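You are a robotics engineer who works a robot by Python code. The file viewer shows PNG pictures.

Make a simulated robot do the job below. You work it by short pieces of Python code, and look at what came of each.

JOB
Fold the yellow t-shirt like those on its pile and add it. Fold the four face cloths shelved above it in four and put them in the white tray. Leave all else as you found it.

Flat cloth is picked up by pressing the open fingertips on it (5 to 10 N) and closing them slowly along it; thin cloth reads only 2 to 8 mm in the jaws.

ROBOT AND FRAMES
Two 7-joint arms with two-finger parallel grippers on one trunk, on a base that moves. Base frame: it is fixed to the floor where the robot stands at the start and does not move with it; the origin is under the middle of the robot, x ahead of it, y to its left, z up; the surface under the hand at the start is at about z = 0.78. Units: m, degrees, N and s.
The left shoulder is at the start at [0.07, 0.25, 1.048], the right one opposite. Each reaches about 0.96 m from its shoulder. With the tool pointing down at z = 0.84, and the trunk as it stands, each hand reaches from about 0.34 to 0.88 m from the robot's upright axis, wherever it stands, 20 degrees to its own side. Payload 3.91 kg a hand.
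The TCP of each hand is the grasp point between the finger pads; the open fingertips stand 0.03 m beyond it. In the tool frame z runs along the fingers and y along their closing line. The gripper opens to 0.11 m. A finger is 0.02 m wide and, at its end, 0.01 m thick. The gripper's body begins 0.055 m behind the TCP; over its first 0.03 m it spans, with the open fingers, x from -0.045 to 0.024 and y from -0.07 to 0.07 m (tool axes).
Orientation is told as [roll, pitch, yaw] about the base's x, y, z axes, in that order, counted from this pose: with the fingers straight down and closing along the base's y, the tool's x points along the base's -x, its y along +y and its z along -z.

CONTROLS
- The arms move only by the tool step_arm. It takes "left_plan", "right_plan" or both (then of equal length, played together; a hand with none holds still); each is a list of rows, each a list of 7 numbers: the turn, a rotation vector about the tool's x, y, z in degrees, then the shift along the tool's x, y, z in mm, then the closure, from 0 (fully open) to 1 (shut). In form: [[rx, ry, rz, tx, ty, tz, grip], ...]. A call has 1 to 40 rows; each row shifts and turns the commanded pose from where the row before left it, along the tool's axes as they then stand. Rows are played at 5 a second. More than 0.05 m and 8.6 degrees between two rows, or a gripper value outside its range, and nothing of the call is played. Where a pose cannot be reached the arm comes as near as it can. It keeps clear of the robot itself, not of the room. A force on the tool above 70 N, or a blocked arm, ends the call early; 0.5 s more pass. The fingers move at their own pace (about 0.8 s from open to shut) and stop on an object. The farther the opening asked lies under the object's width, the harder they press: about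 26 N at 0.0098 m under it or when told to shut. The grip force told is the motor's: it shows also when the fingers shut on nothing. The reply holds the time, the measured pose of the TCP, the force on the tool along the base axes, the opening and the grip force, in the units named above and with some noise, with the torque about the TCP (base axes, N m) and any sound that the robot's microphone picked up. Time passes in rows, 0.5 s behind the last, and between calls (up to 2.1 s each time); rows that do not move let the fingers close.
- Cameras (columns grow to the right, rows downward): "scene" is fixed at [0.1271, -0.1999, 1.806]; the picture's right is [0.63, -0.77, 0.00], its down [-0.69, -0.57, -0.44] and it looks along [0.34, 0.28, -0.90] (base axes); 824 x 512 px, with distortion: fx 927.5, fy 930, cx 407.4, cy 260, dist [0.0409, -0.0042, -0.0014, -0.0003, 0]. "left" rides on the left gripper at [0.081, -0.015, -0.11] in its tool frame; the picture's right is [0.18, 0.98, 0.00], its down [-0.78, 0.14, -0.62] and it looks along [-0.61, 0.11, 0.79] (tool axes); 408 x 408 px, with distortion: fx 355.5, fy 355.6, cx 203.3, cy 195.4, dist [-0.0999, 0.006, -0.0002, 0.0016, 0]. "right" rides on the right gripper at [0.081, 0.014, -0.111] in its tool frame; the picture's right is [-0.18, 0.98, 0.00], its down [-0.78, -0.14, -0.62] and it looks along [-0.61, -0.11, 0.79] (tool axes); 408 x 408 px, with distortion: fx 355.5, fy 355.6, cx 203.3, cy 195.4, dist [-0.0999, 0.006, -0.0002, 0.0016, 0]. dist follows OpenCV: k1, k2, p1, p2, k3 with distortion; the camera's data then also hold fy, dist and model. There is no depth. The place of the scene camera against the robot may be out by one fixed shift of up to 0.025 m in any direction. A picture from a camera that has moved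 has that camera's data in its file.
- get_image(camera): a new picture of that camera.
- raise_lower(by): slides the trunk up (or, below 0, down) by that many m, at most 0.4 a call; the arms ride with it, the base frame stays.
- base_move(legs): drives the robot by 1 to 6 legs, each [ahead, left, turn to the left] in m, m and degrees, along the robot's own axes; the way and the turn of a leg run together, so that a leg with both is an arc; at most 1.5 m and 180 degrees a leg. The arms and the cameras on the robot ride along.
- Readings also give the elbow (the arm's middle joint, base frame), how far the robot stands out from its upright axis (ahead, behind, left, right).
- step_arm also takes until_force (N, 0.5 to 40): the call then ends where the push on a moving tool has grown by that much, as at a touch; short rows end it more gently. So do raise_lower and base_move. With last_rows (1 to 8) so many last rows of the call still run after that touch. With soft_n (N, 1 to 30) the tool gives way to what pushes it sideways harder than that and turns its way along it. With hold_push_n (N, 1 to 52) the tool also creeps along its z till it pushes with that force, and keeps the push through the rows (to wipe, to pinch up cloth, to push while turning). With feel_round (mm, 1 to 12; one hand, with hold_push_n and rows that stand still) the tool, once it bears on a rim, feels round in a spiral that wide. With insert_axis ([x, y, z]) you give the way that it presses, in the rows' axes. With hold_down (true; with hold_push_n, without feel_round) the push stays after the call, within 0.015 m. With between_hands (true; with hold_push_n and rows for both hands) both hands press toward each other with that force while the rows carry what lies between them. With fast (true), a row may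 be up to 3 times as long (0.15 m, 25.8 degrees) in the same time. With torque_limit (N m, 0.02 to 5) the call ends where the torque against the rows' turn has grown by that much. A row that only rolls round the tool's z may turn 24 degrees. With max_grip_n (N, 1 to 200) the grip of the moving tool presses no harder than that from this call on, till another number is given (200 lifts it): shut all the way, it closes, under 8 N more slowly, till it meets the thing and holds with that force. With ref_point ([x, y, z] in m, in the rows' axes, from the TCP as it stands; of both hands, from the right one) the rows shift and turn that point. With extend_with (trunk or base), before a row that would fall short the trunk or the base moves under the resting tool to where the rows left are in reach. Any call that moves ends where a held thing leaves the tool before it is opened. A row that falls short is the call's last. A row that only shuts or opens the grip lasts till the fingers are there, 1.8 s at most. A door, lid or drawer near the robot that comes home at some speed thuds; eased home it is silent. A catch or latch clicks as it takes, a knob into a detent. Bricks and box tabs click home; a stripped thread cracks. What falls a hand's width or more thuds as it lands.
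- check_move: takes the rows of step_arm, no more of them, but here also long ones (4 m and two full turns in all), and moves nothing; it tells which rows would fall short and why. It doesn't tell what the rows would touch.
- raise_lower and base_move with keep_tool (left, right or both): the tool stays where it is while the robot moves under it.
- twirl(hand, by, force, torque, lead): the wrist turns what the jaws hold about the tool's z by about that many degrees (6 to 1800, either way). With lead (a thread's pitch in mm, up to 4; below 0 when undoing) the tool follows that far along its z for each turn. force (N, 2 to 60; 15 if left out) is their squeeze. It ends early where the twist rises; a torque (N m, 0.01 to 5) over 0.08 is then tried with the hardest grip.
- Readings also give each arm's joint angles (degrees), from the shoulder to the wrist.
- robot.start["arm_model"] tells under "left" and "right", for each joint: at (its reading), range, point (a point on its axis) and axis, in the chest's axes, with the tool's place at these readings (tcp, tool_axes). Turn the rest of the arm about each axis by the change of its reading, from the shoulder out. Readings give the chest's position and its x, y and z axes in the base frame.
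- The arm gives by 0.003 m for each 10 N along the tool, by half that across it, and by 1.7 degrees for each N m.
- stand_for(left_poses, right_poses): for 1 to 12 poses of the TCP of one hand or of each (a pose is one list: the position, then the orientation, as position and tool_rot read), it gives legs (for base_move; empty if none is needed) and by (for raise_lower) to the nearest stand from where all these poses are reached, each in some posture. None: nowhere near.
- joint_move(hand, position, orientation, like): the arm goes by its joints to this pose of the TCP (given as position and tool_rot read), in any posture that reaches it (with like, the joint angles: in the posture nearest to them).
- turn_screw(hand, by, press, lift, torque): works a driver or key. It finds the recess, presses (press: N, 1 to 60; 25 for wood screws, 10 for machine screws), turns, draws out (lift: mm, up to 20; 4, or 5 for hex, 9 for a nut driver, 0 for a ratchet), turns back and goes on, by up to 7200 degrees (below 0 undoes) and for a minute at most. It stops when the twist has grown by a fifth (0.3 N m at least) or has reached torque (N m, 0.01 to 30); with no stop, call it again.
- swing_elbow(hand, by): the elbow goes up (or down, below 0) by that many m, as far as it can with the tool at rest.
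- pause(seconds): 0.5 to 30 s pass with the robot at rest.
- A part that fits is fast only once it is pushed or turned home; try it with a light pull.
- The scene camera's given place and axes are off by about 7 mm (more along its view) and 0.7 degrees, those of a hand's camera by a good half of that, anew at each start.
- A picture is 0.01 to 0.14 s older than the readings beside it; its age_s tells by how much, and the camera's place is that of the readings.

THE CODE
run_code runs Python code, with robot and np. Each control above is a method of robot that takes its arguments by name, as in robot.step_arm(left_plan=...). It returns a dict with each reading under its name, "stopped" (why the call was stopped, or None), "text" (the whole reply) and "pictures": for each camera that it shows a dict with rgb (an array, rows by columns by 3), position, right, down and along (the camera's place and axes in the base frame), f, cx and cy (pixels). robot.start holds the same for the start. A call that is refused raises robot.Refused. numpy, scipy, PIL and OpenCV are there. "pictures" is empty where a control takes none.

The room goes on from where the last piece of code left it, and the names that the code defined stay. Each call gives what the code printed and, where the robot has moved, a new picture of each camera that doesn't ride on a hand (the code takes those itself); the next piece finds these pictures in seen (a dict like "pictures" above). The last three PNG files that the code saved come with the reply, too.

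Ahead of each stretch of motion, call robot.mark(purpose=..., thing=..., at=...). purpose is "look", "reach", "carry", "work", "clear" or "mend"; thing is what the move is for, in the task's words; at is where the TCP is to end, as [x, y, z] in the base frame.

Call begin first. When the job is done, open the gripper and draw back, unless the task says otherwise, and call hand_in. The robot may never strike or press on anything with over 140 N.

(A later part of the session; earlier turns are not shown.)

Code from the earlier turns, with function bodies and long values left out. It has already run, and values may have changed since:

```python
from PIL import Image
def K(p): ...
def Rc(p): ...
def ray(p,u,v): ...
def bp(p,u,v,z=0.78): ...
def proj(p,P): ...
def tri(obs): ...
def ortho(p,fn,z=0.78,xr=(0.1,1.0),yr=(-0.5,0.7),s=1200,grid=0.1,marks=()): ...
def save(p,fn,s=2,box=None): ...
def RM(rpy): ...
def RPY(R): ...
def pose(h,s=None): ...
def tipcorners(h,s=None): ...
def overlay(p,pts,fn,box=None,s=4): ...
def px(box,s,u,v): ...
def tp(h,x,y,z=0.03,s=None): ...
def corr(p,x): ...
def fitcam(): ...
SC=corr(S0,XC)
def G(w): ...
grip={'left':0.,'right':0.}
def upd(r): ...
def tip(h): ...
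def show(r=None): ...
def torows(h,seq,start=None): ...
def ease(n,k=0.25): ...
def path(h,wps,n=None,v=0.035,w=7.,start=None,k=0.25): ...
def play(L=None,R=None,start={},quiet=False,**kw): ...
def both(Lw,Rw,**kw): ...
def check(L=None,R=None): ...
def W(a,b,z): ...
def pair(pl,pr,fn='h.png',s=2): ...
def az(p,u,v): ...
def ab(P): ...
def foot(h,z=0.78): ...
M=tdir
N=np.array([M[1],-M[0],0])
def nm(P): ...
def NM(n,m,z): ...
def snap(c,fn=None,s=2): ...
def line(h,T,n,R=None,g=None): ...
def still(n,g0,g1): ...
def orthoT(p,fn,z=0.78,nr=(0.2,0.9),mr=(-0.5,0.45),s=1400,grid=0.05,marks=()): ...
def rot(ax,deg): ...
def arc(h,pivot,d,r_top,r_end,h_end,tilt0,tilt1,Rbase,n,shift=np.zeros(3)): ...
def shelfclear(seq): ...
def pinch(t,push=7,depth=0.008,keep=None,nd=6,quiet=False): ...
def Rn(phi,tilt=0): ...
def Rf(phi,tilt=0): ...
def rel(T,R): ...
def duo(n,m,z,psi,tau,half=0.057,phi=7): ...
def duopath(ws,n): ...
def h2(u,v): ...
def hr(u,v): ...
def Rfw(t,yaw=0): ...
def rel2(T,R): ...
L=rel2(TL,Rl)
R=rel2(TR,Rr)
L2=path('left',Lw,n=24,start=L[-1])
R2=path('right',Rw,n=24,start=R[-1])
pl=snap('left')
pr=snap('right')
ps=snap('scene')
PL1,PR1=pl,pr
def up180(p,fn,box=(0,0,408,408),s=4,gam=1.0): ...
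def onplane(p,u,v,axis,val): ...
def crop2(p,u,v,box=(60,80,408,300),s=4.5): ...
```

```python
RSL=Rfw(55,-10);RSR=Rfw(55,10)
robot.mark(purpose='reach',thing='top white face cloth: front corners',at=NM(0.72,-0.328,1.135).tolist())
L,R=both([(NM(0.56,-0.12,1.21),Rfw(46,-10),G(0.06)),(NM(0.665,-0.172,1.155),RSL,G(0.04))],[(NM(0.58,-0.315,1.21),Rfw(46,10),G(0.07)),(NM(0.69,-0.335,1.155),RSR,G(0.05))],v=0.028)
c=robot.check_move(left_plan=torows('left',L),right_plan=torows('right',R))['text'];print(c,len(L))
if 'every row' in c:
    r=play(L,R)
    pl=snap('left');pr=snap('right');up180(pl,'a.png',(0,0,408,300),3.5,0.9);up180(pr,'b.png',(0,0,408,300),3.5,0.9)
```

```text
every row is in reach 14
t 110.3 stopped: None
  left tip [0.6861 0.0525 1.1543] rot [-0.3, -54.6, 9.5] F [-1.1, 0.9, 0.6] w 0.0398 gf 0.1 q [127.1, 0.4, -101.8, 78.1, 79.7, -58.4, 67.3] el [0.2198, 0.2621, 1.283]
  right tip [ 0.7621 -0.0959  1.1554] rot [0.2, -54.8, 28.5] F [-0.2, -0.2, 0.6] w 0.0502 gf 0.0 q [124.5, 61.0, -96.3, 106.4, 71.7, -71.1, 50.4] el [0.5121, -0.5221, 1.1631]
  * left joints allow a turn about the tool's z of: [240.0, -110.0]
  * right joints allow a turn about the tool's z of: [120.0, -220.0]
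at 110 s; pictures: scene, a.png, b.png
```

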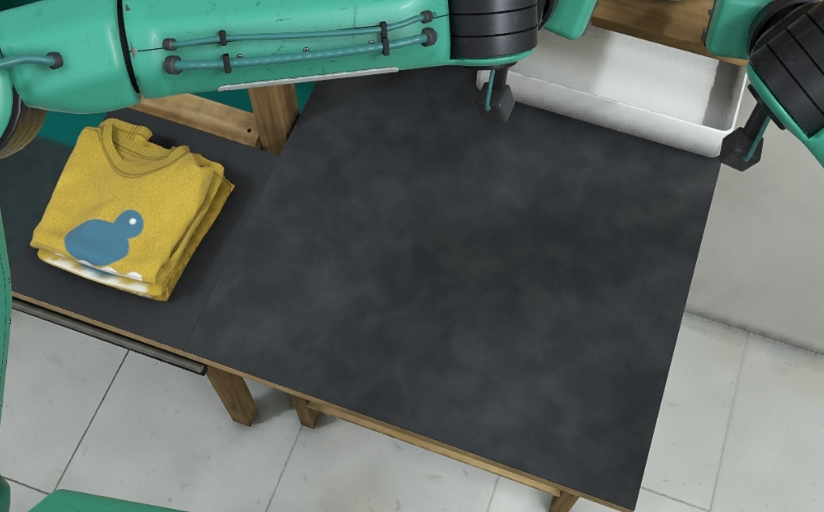

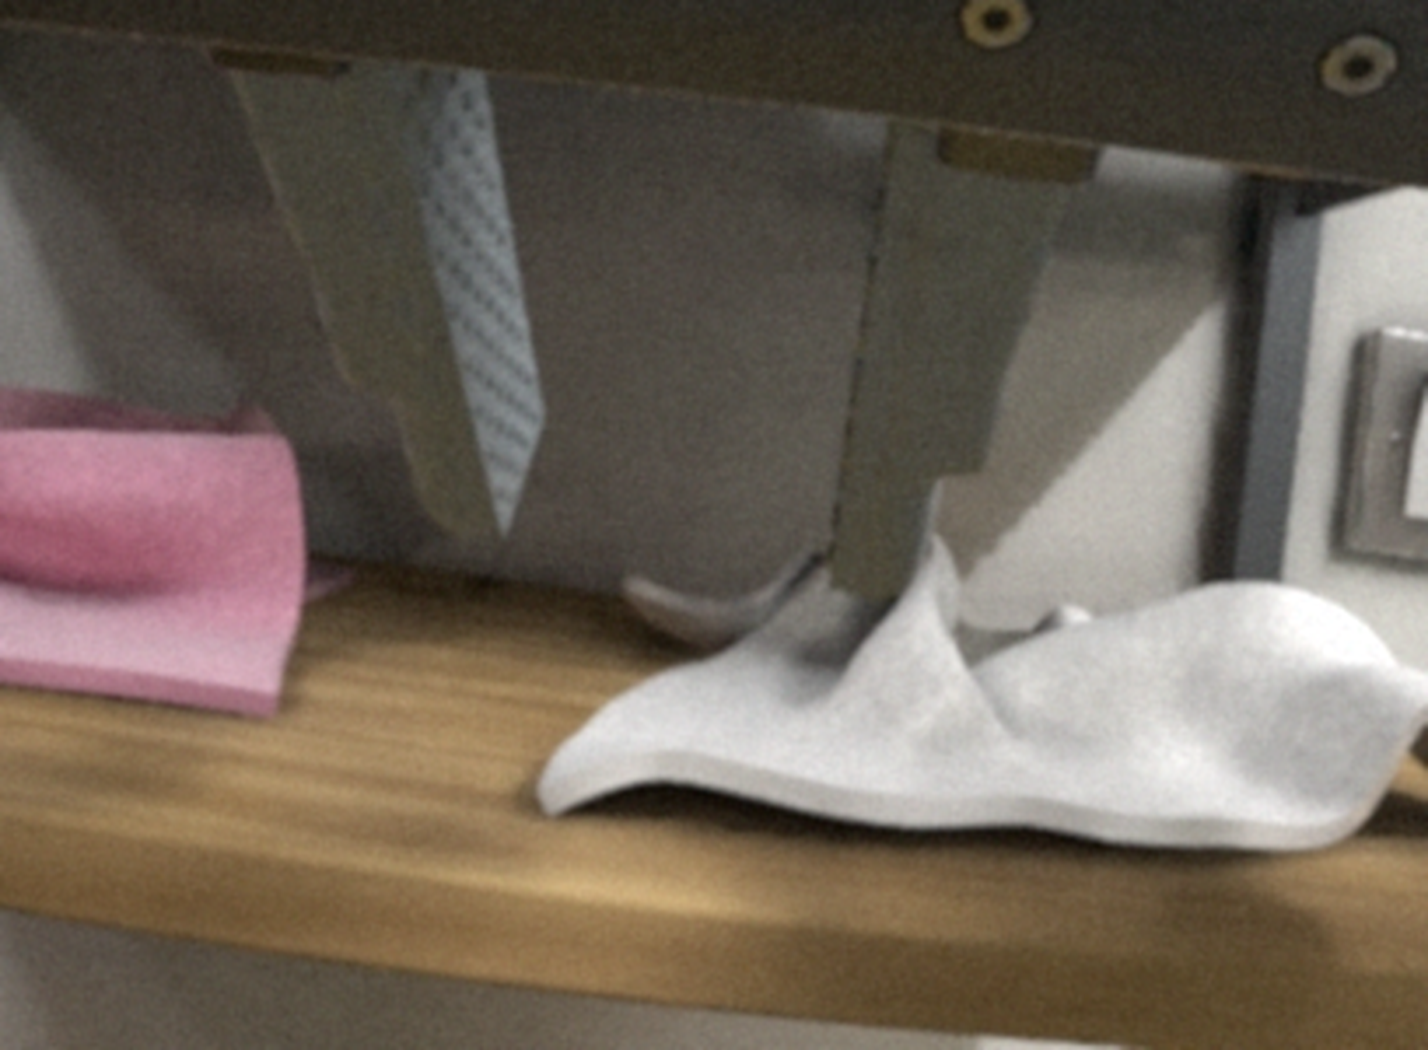

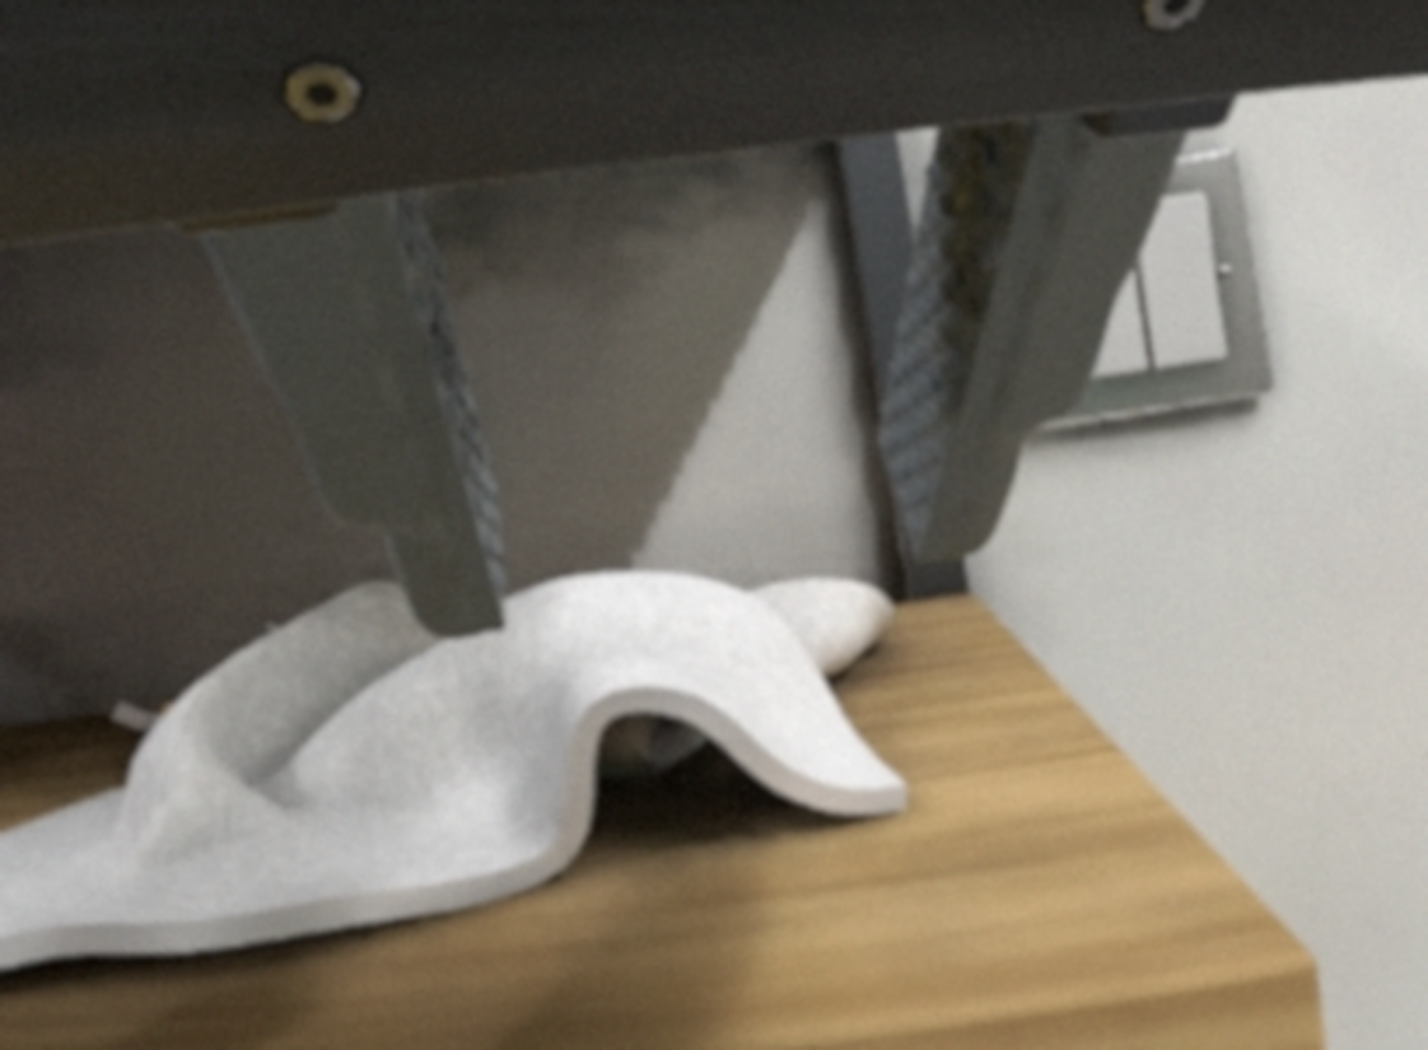

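```python
def c3(u,v): return (408-u/3.5-.5,300-v/3.5-.5)
for nme,obs in[('L: w FL',[(PL1,*h2(182,235)),(pl,*c3(552,815))]),('R: w FR',[(PR1,*crop2(0,1232,664)),(pr,*c3(906,808))]),('R: arch top',[(PR1,*crop2(0,1112,618)),(pr,*c3(640,708))]),('R shelf corner',[(PR1,*hr(994,250)),(pr,*c3(1316,965))]),('L pink FR',[(PL1,*crop2(0,1226,744)),(pl,*c3(274,715))])]:
    X,e=tri(obs);print(nme,nm(X),np.round(e,4))
print('L',[nm(bp(pl,*c3(*uv),1.112)).tolist() for uv in[(552,815),(900,828),(1300,848)]])
print('R',[nm(bp(pr,*c3(*uv),1.11)).tolist() for uv in[(906,808),(830,815),(560,875),(300,935)]])
print('upper shelf back',nm(onplane(pl,*c3(1320,215),N,0.925)))
```

```text
L: w FL [ 0.691 -0.16   1.102] [0.0007 0.0007]
R: w FR [ 0.759 -0.361  1.093] [0.0002 0.0002]
R: arch top [ 0.737 -0.32   1.125] [0.0015 0.0015]
R shelf corner [ 0.69  -0.407  1.088] [0.0018 0.0018]
L pink FR [ 0.725 -0.109  1.101] [0.0005 0.0005]
L [[0.664, -0.161, 1.112], [0.676, -0.21, 1.112], [0.687, -0.277, 1.112]]
R [[0.71, -0.359, 1.11], [0.711, -0.348, 1.11], [0.7, -0.31, 1.11], [0.688, -0.277, 1.11]]
upper shelf back [ 0.925 -0.398  1.268]
at 110 s; pictures: none, as the robot has not moved
```

```python
def pinch(t,push=7,depth=0.008,keep=None,nd=6,quiet=False,over=0.006,via=None):
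    hs=list(t);pl_={}
    for h in hs:
        T,R=t[h];T=np.array(T,float)
        pl_[h]=path(h,([via[h]] if via else [])+[(T+[0,0,over],R,None),(T-[0,0,depth],R,None)],n=nd,k=0)
    r=play(pl_.get('left'),pl_.get('right'),until_force=3,quiet=True)
    print('touch',{h:nm(tip(h)[0]).tolist() for h in hs},(r['stopped'] or 'none')[:32])
    return close(hs,push,keep,quiet)
def close(hs,push=7,keep=None,quiet=False,step=0.0045):
    w0={h:0.11*(1-grip[h]) for h in hs};n=int(np.ceil((max(w0.values())-0.011)/step))
    a={}
    for h in hs:
        ws=np.r_[w0[h],w0[h],np.linspace(w0[h],0.011,n+1)[1:],0,0];R=pose(h)[1];rows=[];prev=w0[h]
        for w in ws:
            d=np.zeros(3) if not keep or h not in keep else R.T@np.array(keep[h])*(prev-max(w,0.006))/2*1000
            prev=max(w,0.006);rows.append([0,0,0,*d.tolist(),G(w)])
        a[h+'_plan']=rows
    dn=pose(hs[0])[1].T@np.array([0,0,-1.])
    if dn[2]<0.96: a['insert_axis']=dn.round(3).tolist()
    r=upd(robot.step_arm(hold_push_n=push,**a))
    for h in hs: grip[h]=1.
    if not quiet: show(r);print([nm(tip(h)[0]).tolist() for h in hs])
    return r
grip['right']=G(0.038)
L,R=both([(NM(0.707,-0.183,1.135),RSL,G(0.036))],[(NM(0.749,-0.333,1.143),RSR,G(0.038))],v=0.018)
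L=path('left',[(NM(0.707,-0.183,1.135),RSL,G(0.036))],n=5);R=path('right',[(NM(0.749,-0.333,1.143),RSR,G(0.038))],n=5,start=(*tip('right'),G(0.05)))
play(L,R,quiet=True)
pl=snap('left');pr=snap('right')
def pair180(pl,pr,fn='h.png',s=2,box=(0,0,408,300)):
    im=np.hstack([np.array(Image.fromarray(p['rgb']).crop(box).rotate(180)) for p in(pl,pr)]);Image.fromarray(im).resize((int(im.shape[1]*s),int(im.shape[0]*s)),Image.LANCZOS).save(fn)
pair180(pl,pr,'a.png')
try:
    r=pinch({'left':(NM(0.708,-0.183,1.123),RSL),'right':(NM(0.75,-0.333,1.119),RSR)},keep={'left':-M*0.6,'right':M*0.6},depth=0.012,nd=7)
except robot.Refused as e: print('refused',e)
pl=snap('left');pr=snap('right');pair180(pl,pr)
```

```text
touch {'left': [0.708, -0.184, 1.113], 'right': [0.75, -0.333, 1.109]} stopped in row 7 (right hand): t
t 116.5 stopped: None
  left tip [0.7314 0.0467 1.112 ] rot [-0.8, -55.5, 9.2] F [-0.9, 1.8, 7.6] w 0.0039 gf 25.5 q [121.6, -4.2, -103.8, 71.1, 75.8, -54.2, 66.7] el [0.2539, 0.2452, 1.249]
  right tip [ 0.8139 -0.0653  1.1075] rot [0.6, -55.3, 28.3] F [1.1, -1.7, 6.7] w 0.0044 gf 25.8 q [118.8, 57.4, -99.8, 99.9, 67.1, -62.6, 51.1] el [0.5311, -0.4941, 1.1541]
  * left joints allow a turn about the tool's z of: [240.0, -110.0]
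  * right joints allow a turn about the tool's z of: [120.0, -230.0]
[[0.707, -0.192, 1.112], [0.749, -0.324, 1.108]]
at 117 s; pictures: scene, a.png, h.png
```

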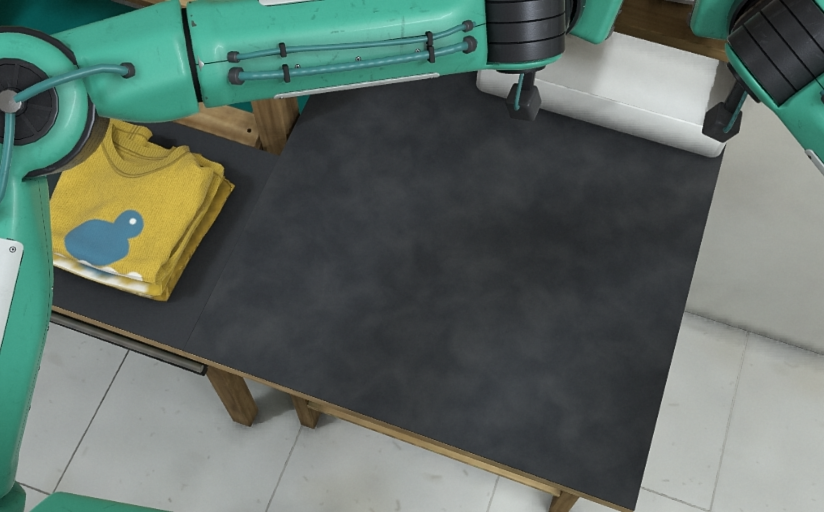

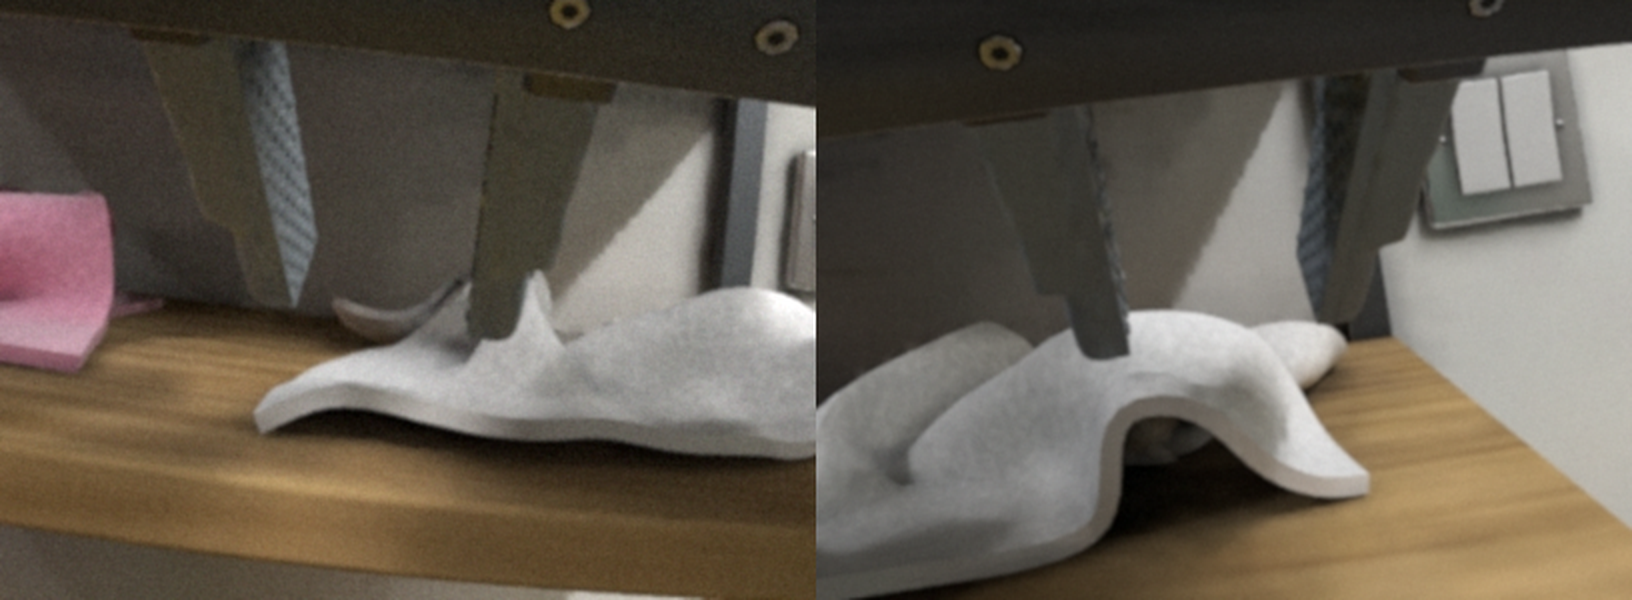

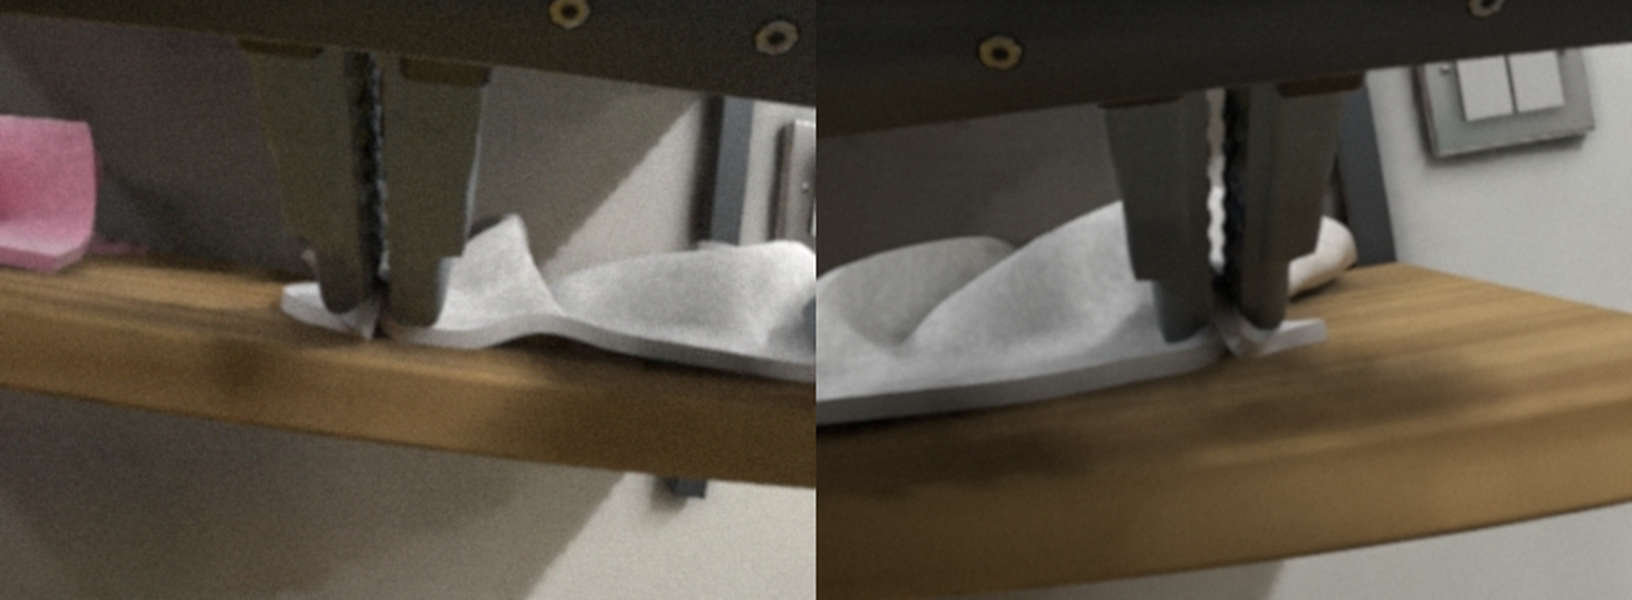

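```python
robot.mark(purpose='carry',thing='top white face cloth to the table',at=NM(0.38,-0.22,0.82).tolist())
L=path('left',[(NM(0.692,-0.189,1.133),RSL,1.),(NM(0.645,-0.183,1.165),RSL,1.),(NM(0.57,-0.172,1.20),Rfw(50,-10),1.)],n=10)
R=path('right',[(NM(0.722,-0.327,1.125),RSR,1.),(NM(0.66,-0.326,1.158),RSR,1.),(NM(0.57,-0.316,1.196),Rfw(50,10),1.)],n=10)
r=play(L,R)
pl=snap('left');pr=snap('right');pair180(pl,pr);ps=snap('scene')
```

```text
t 118.9 stopped: None
  left tip [0.5961 0.0194 1.1979] rot [0.2, -49.6, 8.5] F [-0.4, -1.2, 0.4] w 0.0039 gf 26.0 q [133.5, 4.3, -94.9, 86.9, 88.1, -68.3, 67.9] el [0.1809, 0.27, 1.3191]
  right tip [ 0.6427 -0.1141  1.1931] rot [-0.4, -49.9, 29.1] F [-0.5, 2.1, 0.3] w 0.0044 gf 25.9 q [133.7, 61.4, -91.7, 116.9, 83.1, -86.1, 56.7] el [0.4929, -0.5351, 1.1881]
  * left joints allow a turn about the tool's z of: [240.0, -100.0]
  * right joints allow a turn about the tool's z of: [110.0, -230.0]
at 119 s; pictures: scene, h.png
```

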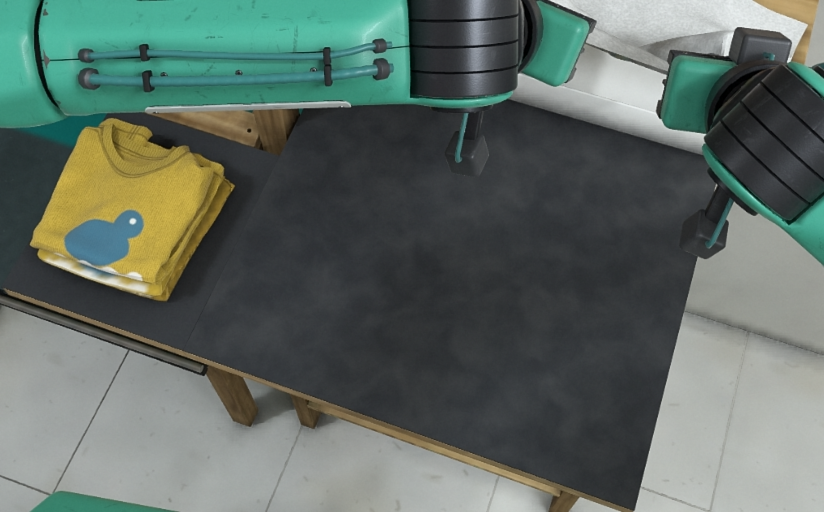

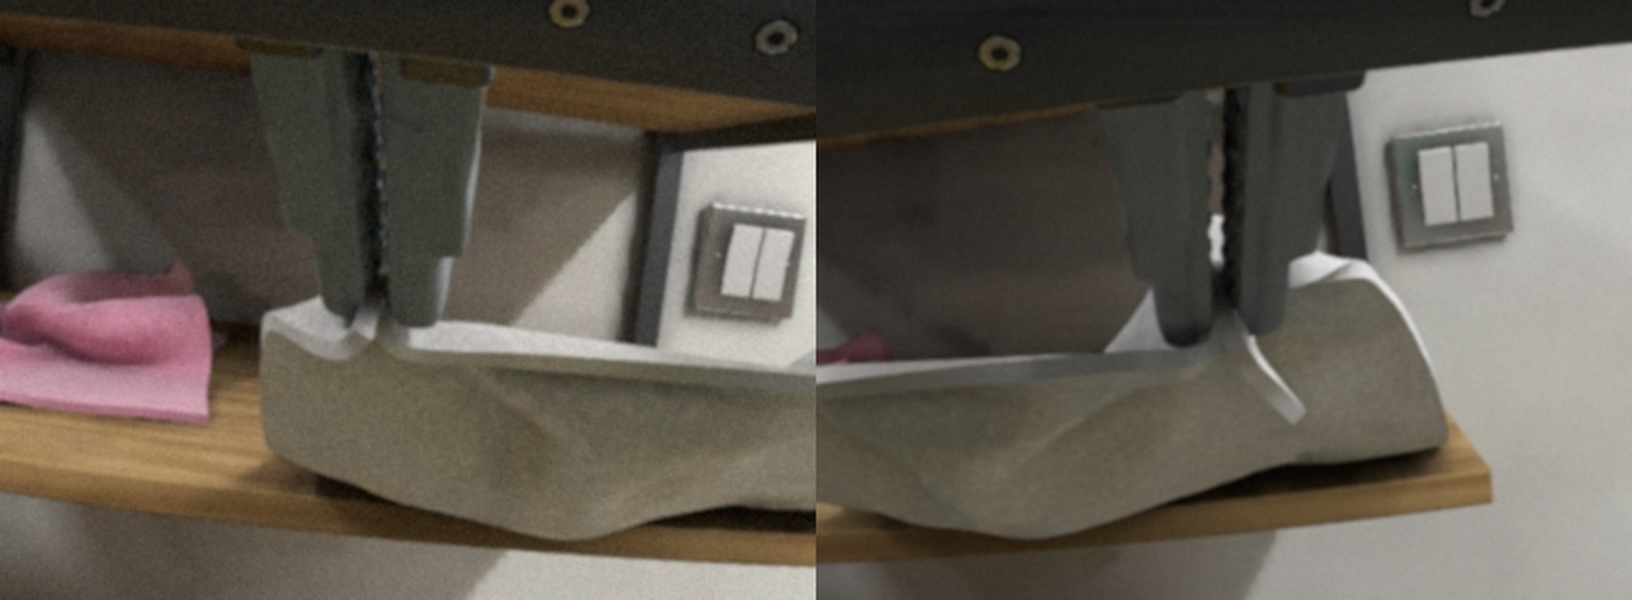

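```python
def pairposes(n,m,z,t,half=0.072,yaw=10,dz=0.003):
    return (NM(n,m+half,z+dz),Rfw(t,-yaw),1.),(NM(n,m-half,z-dz),Rfw(t,yaw),1.)
def pp(ws,n,**k):
    return path('left',[pairposes(*w,**k)[0] for w in ws],n=n),path('right',[pairposes(*w,**k)[1] for w in ws],n=n)
L,R=pp([(0.50,-0.235,1.215,46),(0.43,-0.215,1.17,40),(0.40,-0.19,1.05,30)],16)
c=robot.check_move(left_plan=torows('left',L),right_plan=torows('right',R))['text'];print(c)
if 'every row' in c:
    r=play(L,R)
    pl=snap('left');pr=snap('right');pair180(pl,pr,box=(0,0,408,300));ps=snap('scene','s.png')
```

```text
every row is in reach
t 122.7 stopped: None
  left tip [0.4171 0.0163 1.0526] rot [-0.2, -29.9, 9.1] F [-0.1, -1.9, 0.1] w 0.0039 gf 25.5 q [132.6, 14.0, -94.8, 117.4, 99.4, -72.1, 83.8] el [0.146, 0.328, 1.31]
  right tip [ 0.4625 -0.1193  1.0477] rot [0.3, -30.0, 28.8] F [-0.4, 2.4, -0.1] w 0.0043 gf 26.1 q [133.6, 58.1, -92.8, 140.7, 101.1, -90.6, 83.8] el [0.4979, -0.517, 1.2019]
  * left joints allow a turn about the tool's z of: [250.0, -90.0]
  * right joints allow a turn about the tool's z of: [90.0, -250.0]
at 123 s; pictures: scene, h.png, s.png
```

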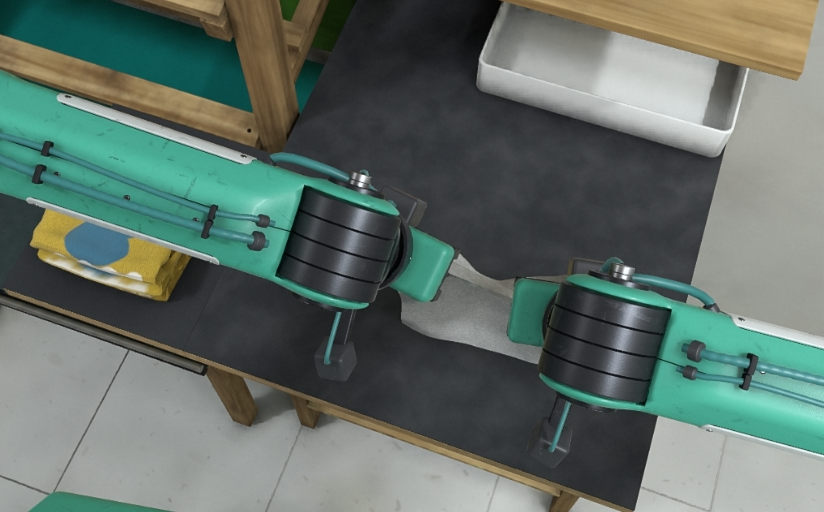

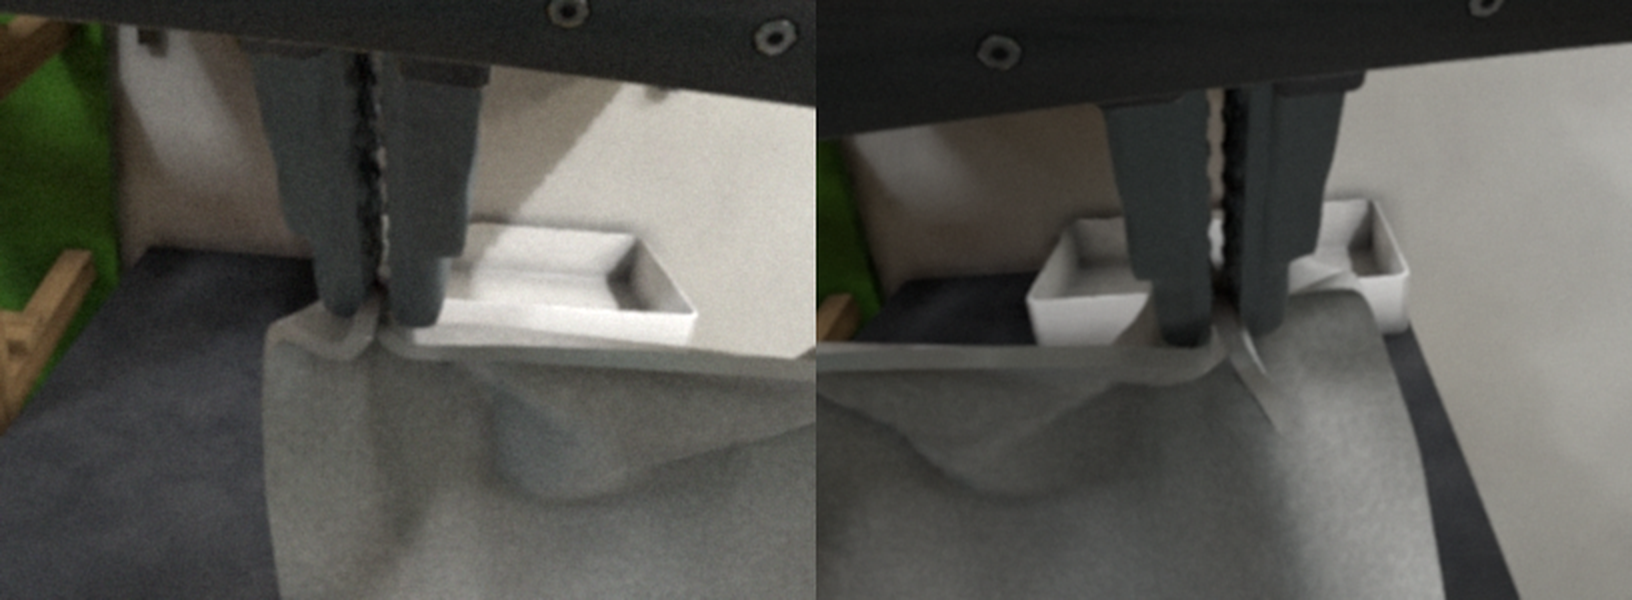

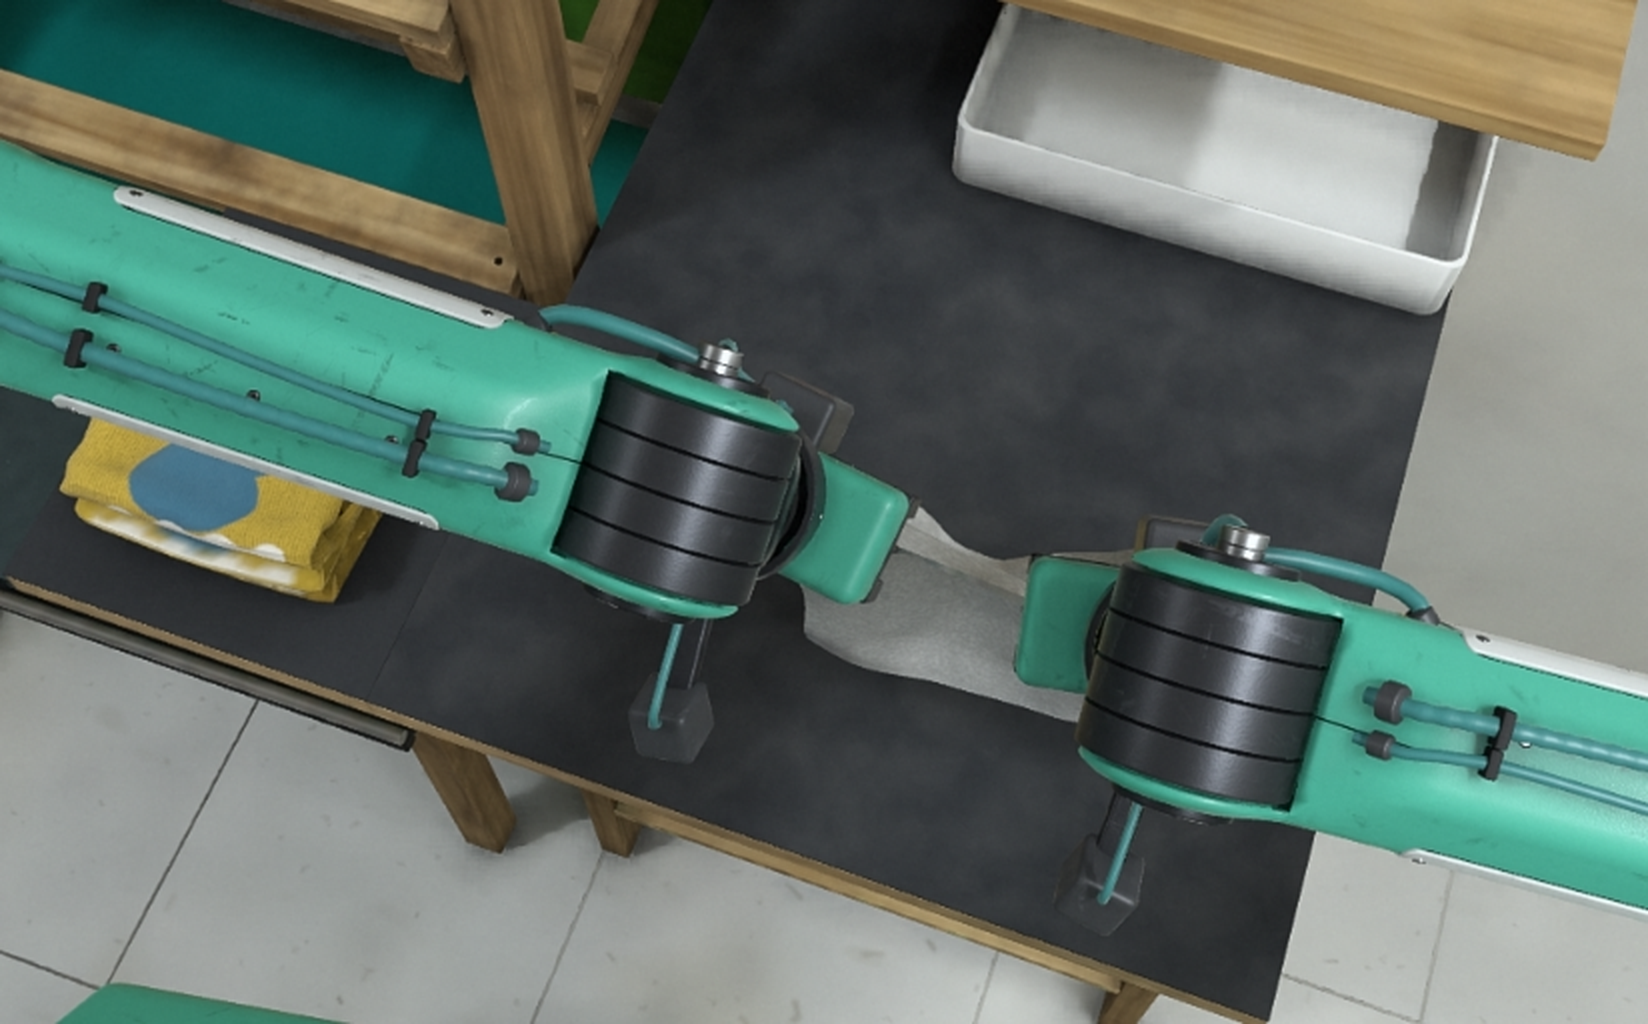

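```python
robot.mark(purpose='work',thing='white face cloth: first fold',at=NM(0.43,-0.26,0.825).tolist())
L,R=pp([(0.415,-0.19,1.0,30),(0.48,-0.19,0.95,30),(0.545,-0.19,0.885,30)],11,half=0.071)
r=play(L,R)
pl=snap('left');pr=snap('right');pair180(pl,pr,box=(0,0,408,300));ps=snap('scene')
def top(p,fn='o.png',z=0.783,nr=(0.28,0.72),mr=(-0.42,0.06),s=2200): return orthoT(p,fn,z=z,nr=nr,mr=mr,s=s)
_=top(ps)
```

```text
t 126.1 stopped: None
  left tip [0.5539 0.0647 0.8876] rot [0.0, -30.0, 9.1] F [0.0, -2.6, 0.1] w 0.0039 gf 26.3 q [114.6, 7.4, -110.5, 102.8, 79.5, -60.0, 79.7] el [0.234, 0.327, 1.2039]
  right tip [ 0.5993 -0.0714  0.8816] rot [-0.1, -29.9, 28.7] F [-0.3, 2.9, 0.2] w 0.0044 gf 26.1 q [110.8, 57.7, -108.6, 129.4, 68.3, -74.2, 77.3] el [0.5421, -0.4901, 1.1211]
  * left joints allow a turn about the tool's z of: [250.0, -130.0]
  * right joints allow a turn about the tool's z of: [100.0, -250.0]
at 126 s; pictures: scene, h.png, o.png
```

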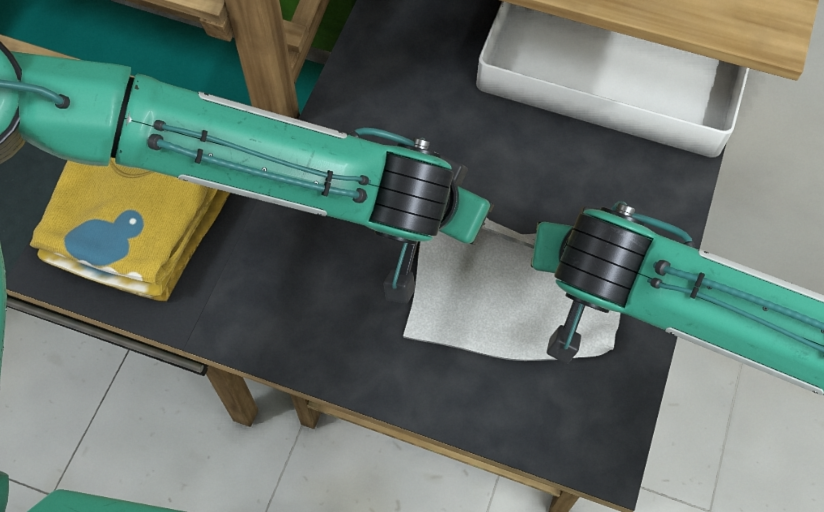

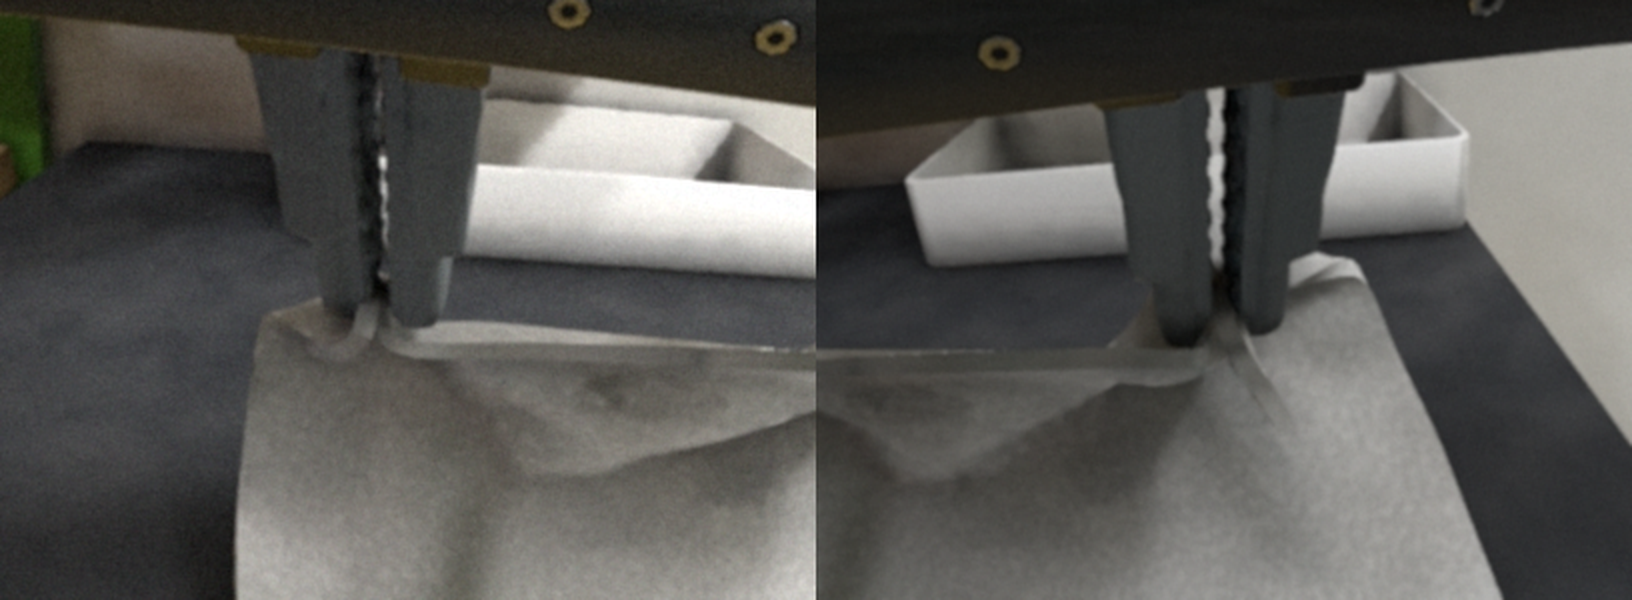

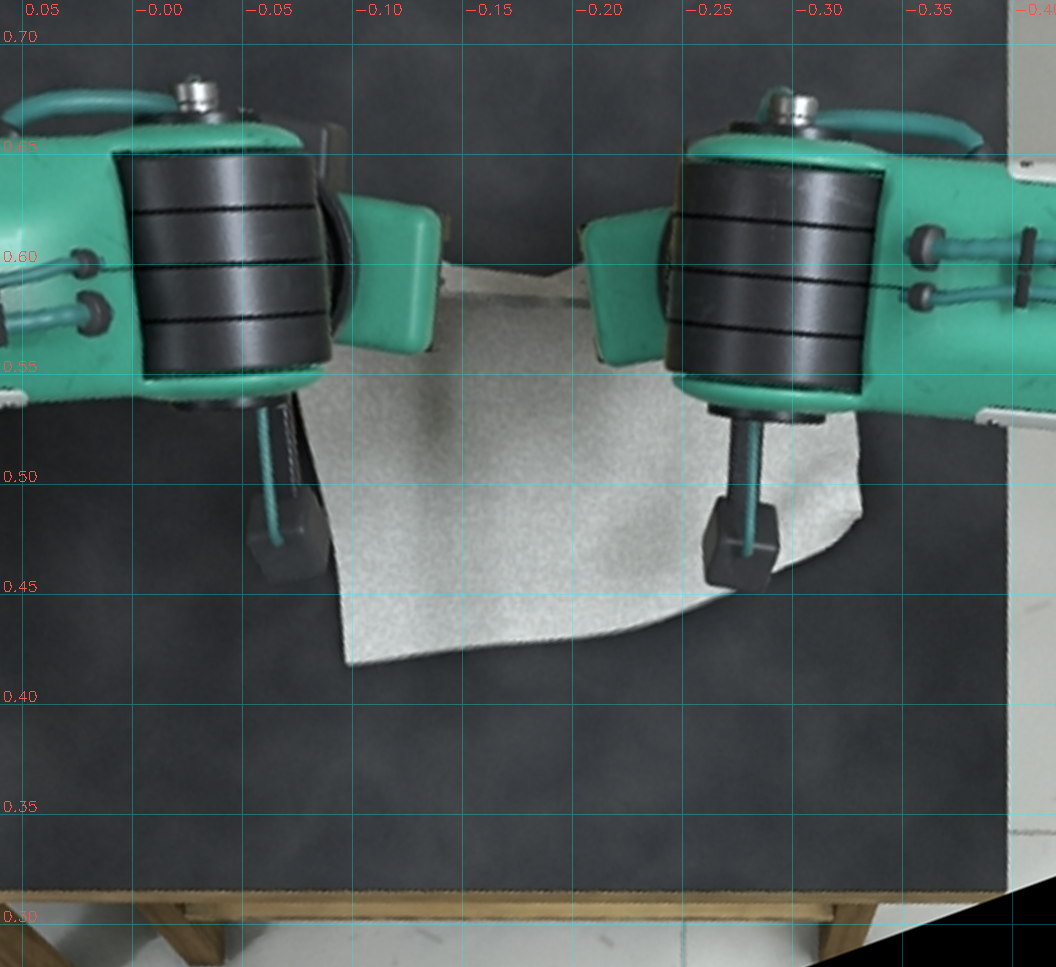

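```python
save(ps,'a.png',5,(380,200,660,390));up180(pr,'b.png',(0,0,408,300),3,0.8)
```

```text
at 126 s; pictures: a.png, b.png
```

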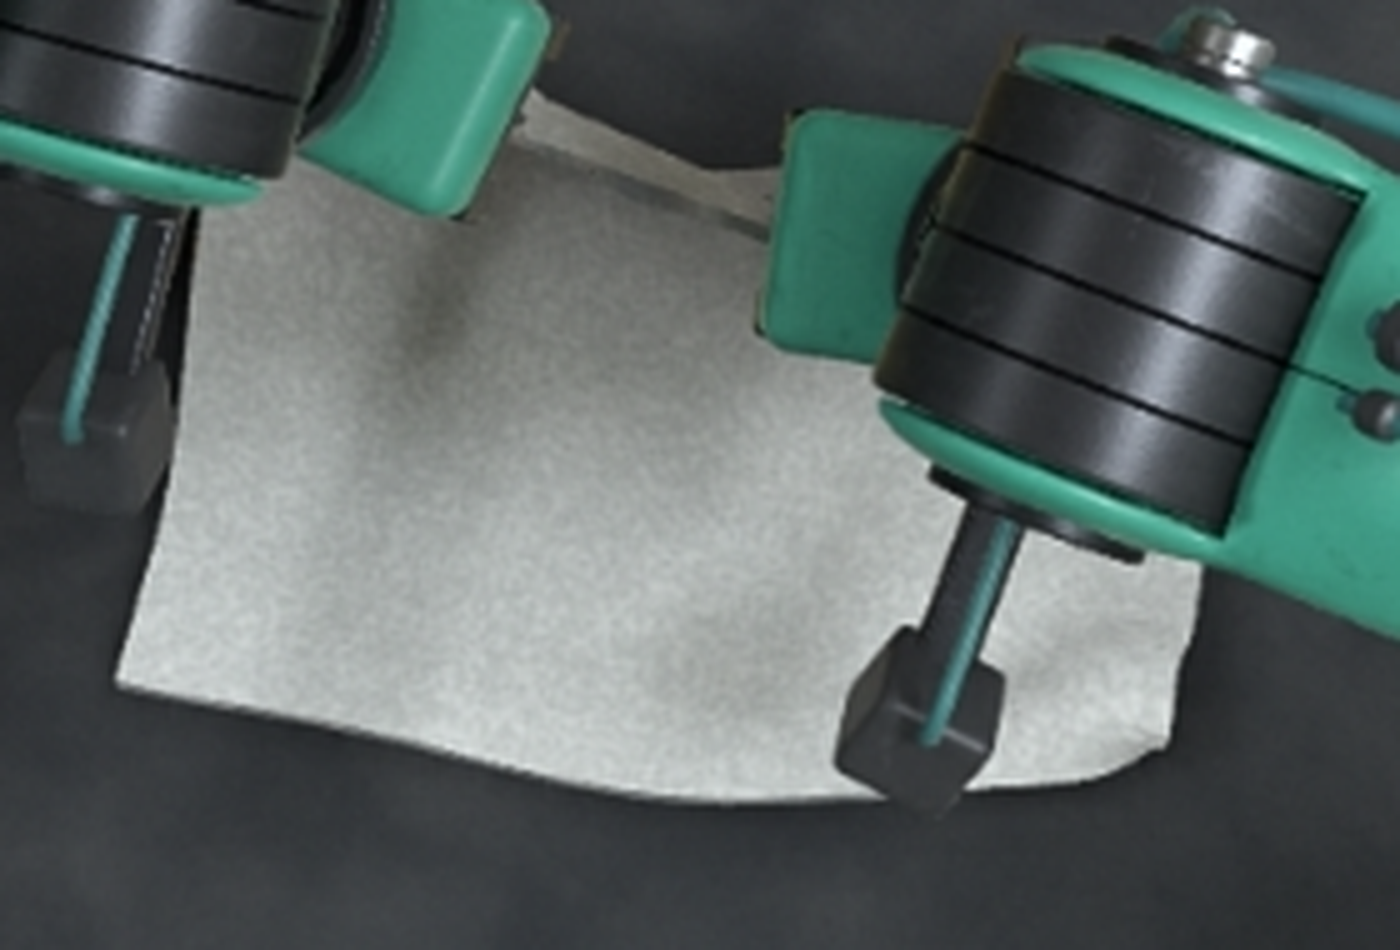

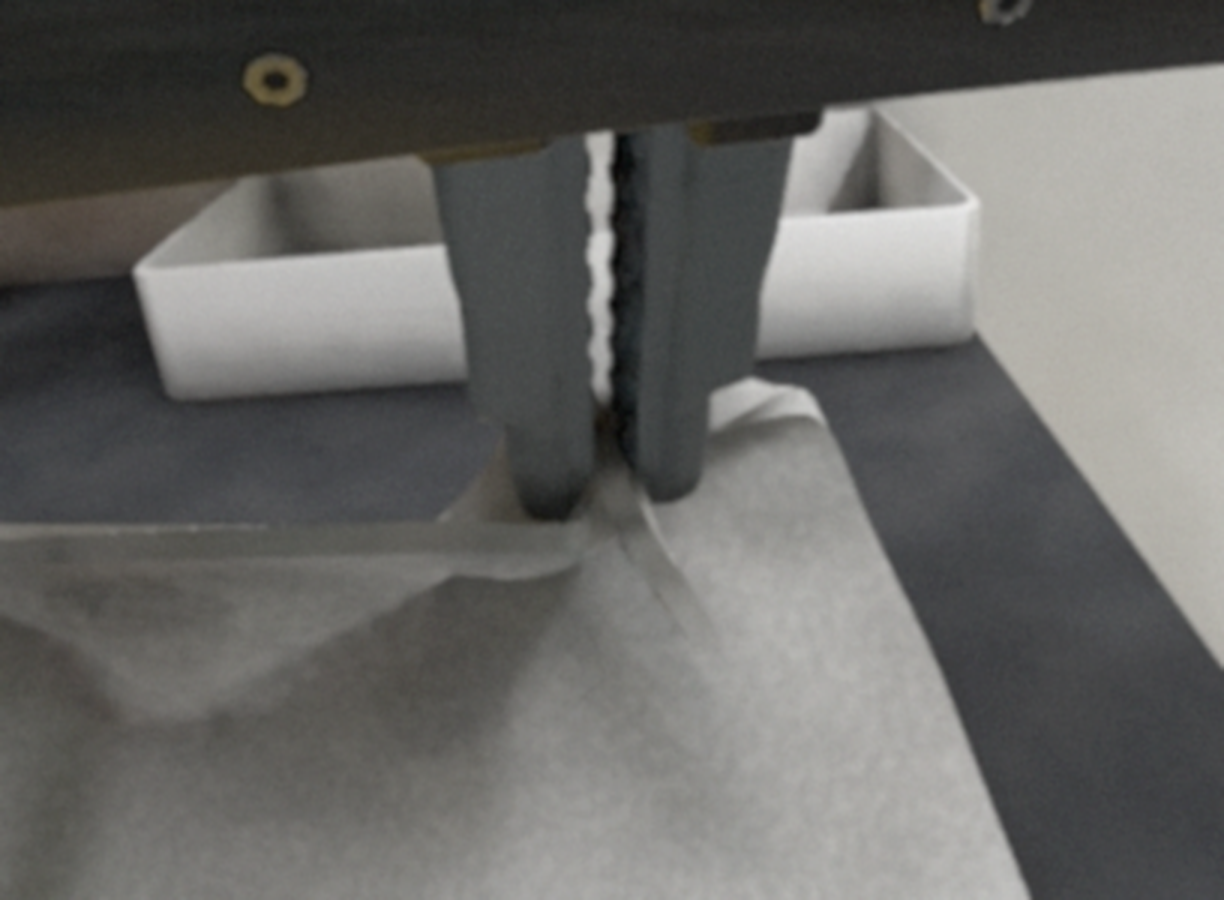

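```python
L,R=pp([(0.60,-0.19,0.858,30),(0.648,-0.19,0.84,30)],7,half=0.070)
print(shelfclear(L),shelfclear(R));r=play(L,R)
pl=snap('left');pr=snap('right');pair180(pl,pr,box=(0,0,408,300));ps=snap('scene');_=top(ps)
```

```text
0.059 0.062
t 128.1 stopped: None
  left tip [0.6527 0.0954 0.8438] rot [0.3, -30.1, 8.3] F [-0.2, -1.4, 0.2] w 0.0037 gf 26.3 q [106.5, 2.0, -113.0, 82.5, 81.2, -55.0, 65.2] el [0.27, 0.3051, 1.1509]
  right tip [ 0.6975 -0.0379  0.8364] rot [-0.1, -29.9, 28.8] F [-0.4, 1.9, 0.0] w 0.0043 gf 25.8 q [104.5, 52.5, -110.6, 111.5, 66.5, -64.7, 67.9] el [0.5609, -0.4529, 1.1021]
  * left joints allow a turn about the tool's z of: [230.0, -110.0]
  * right joints allow a turn about the tool's z of: [110.0, -250.0]
at 128 s; pictures: scene, h.png, o.png
```

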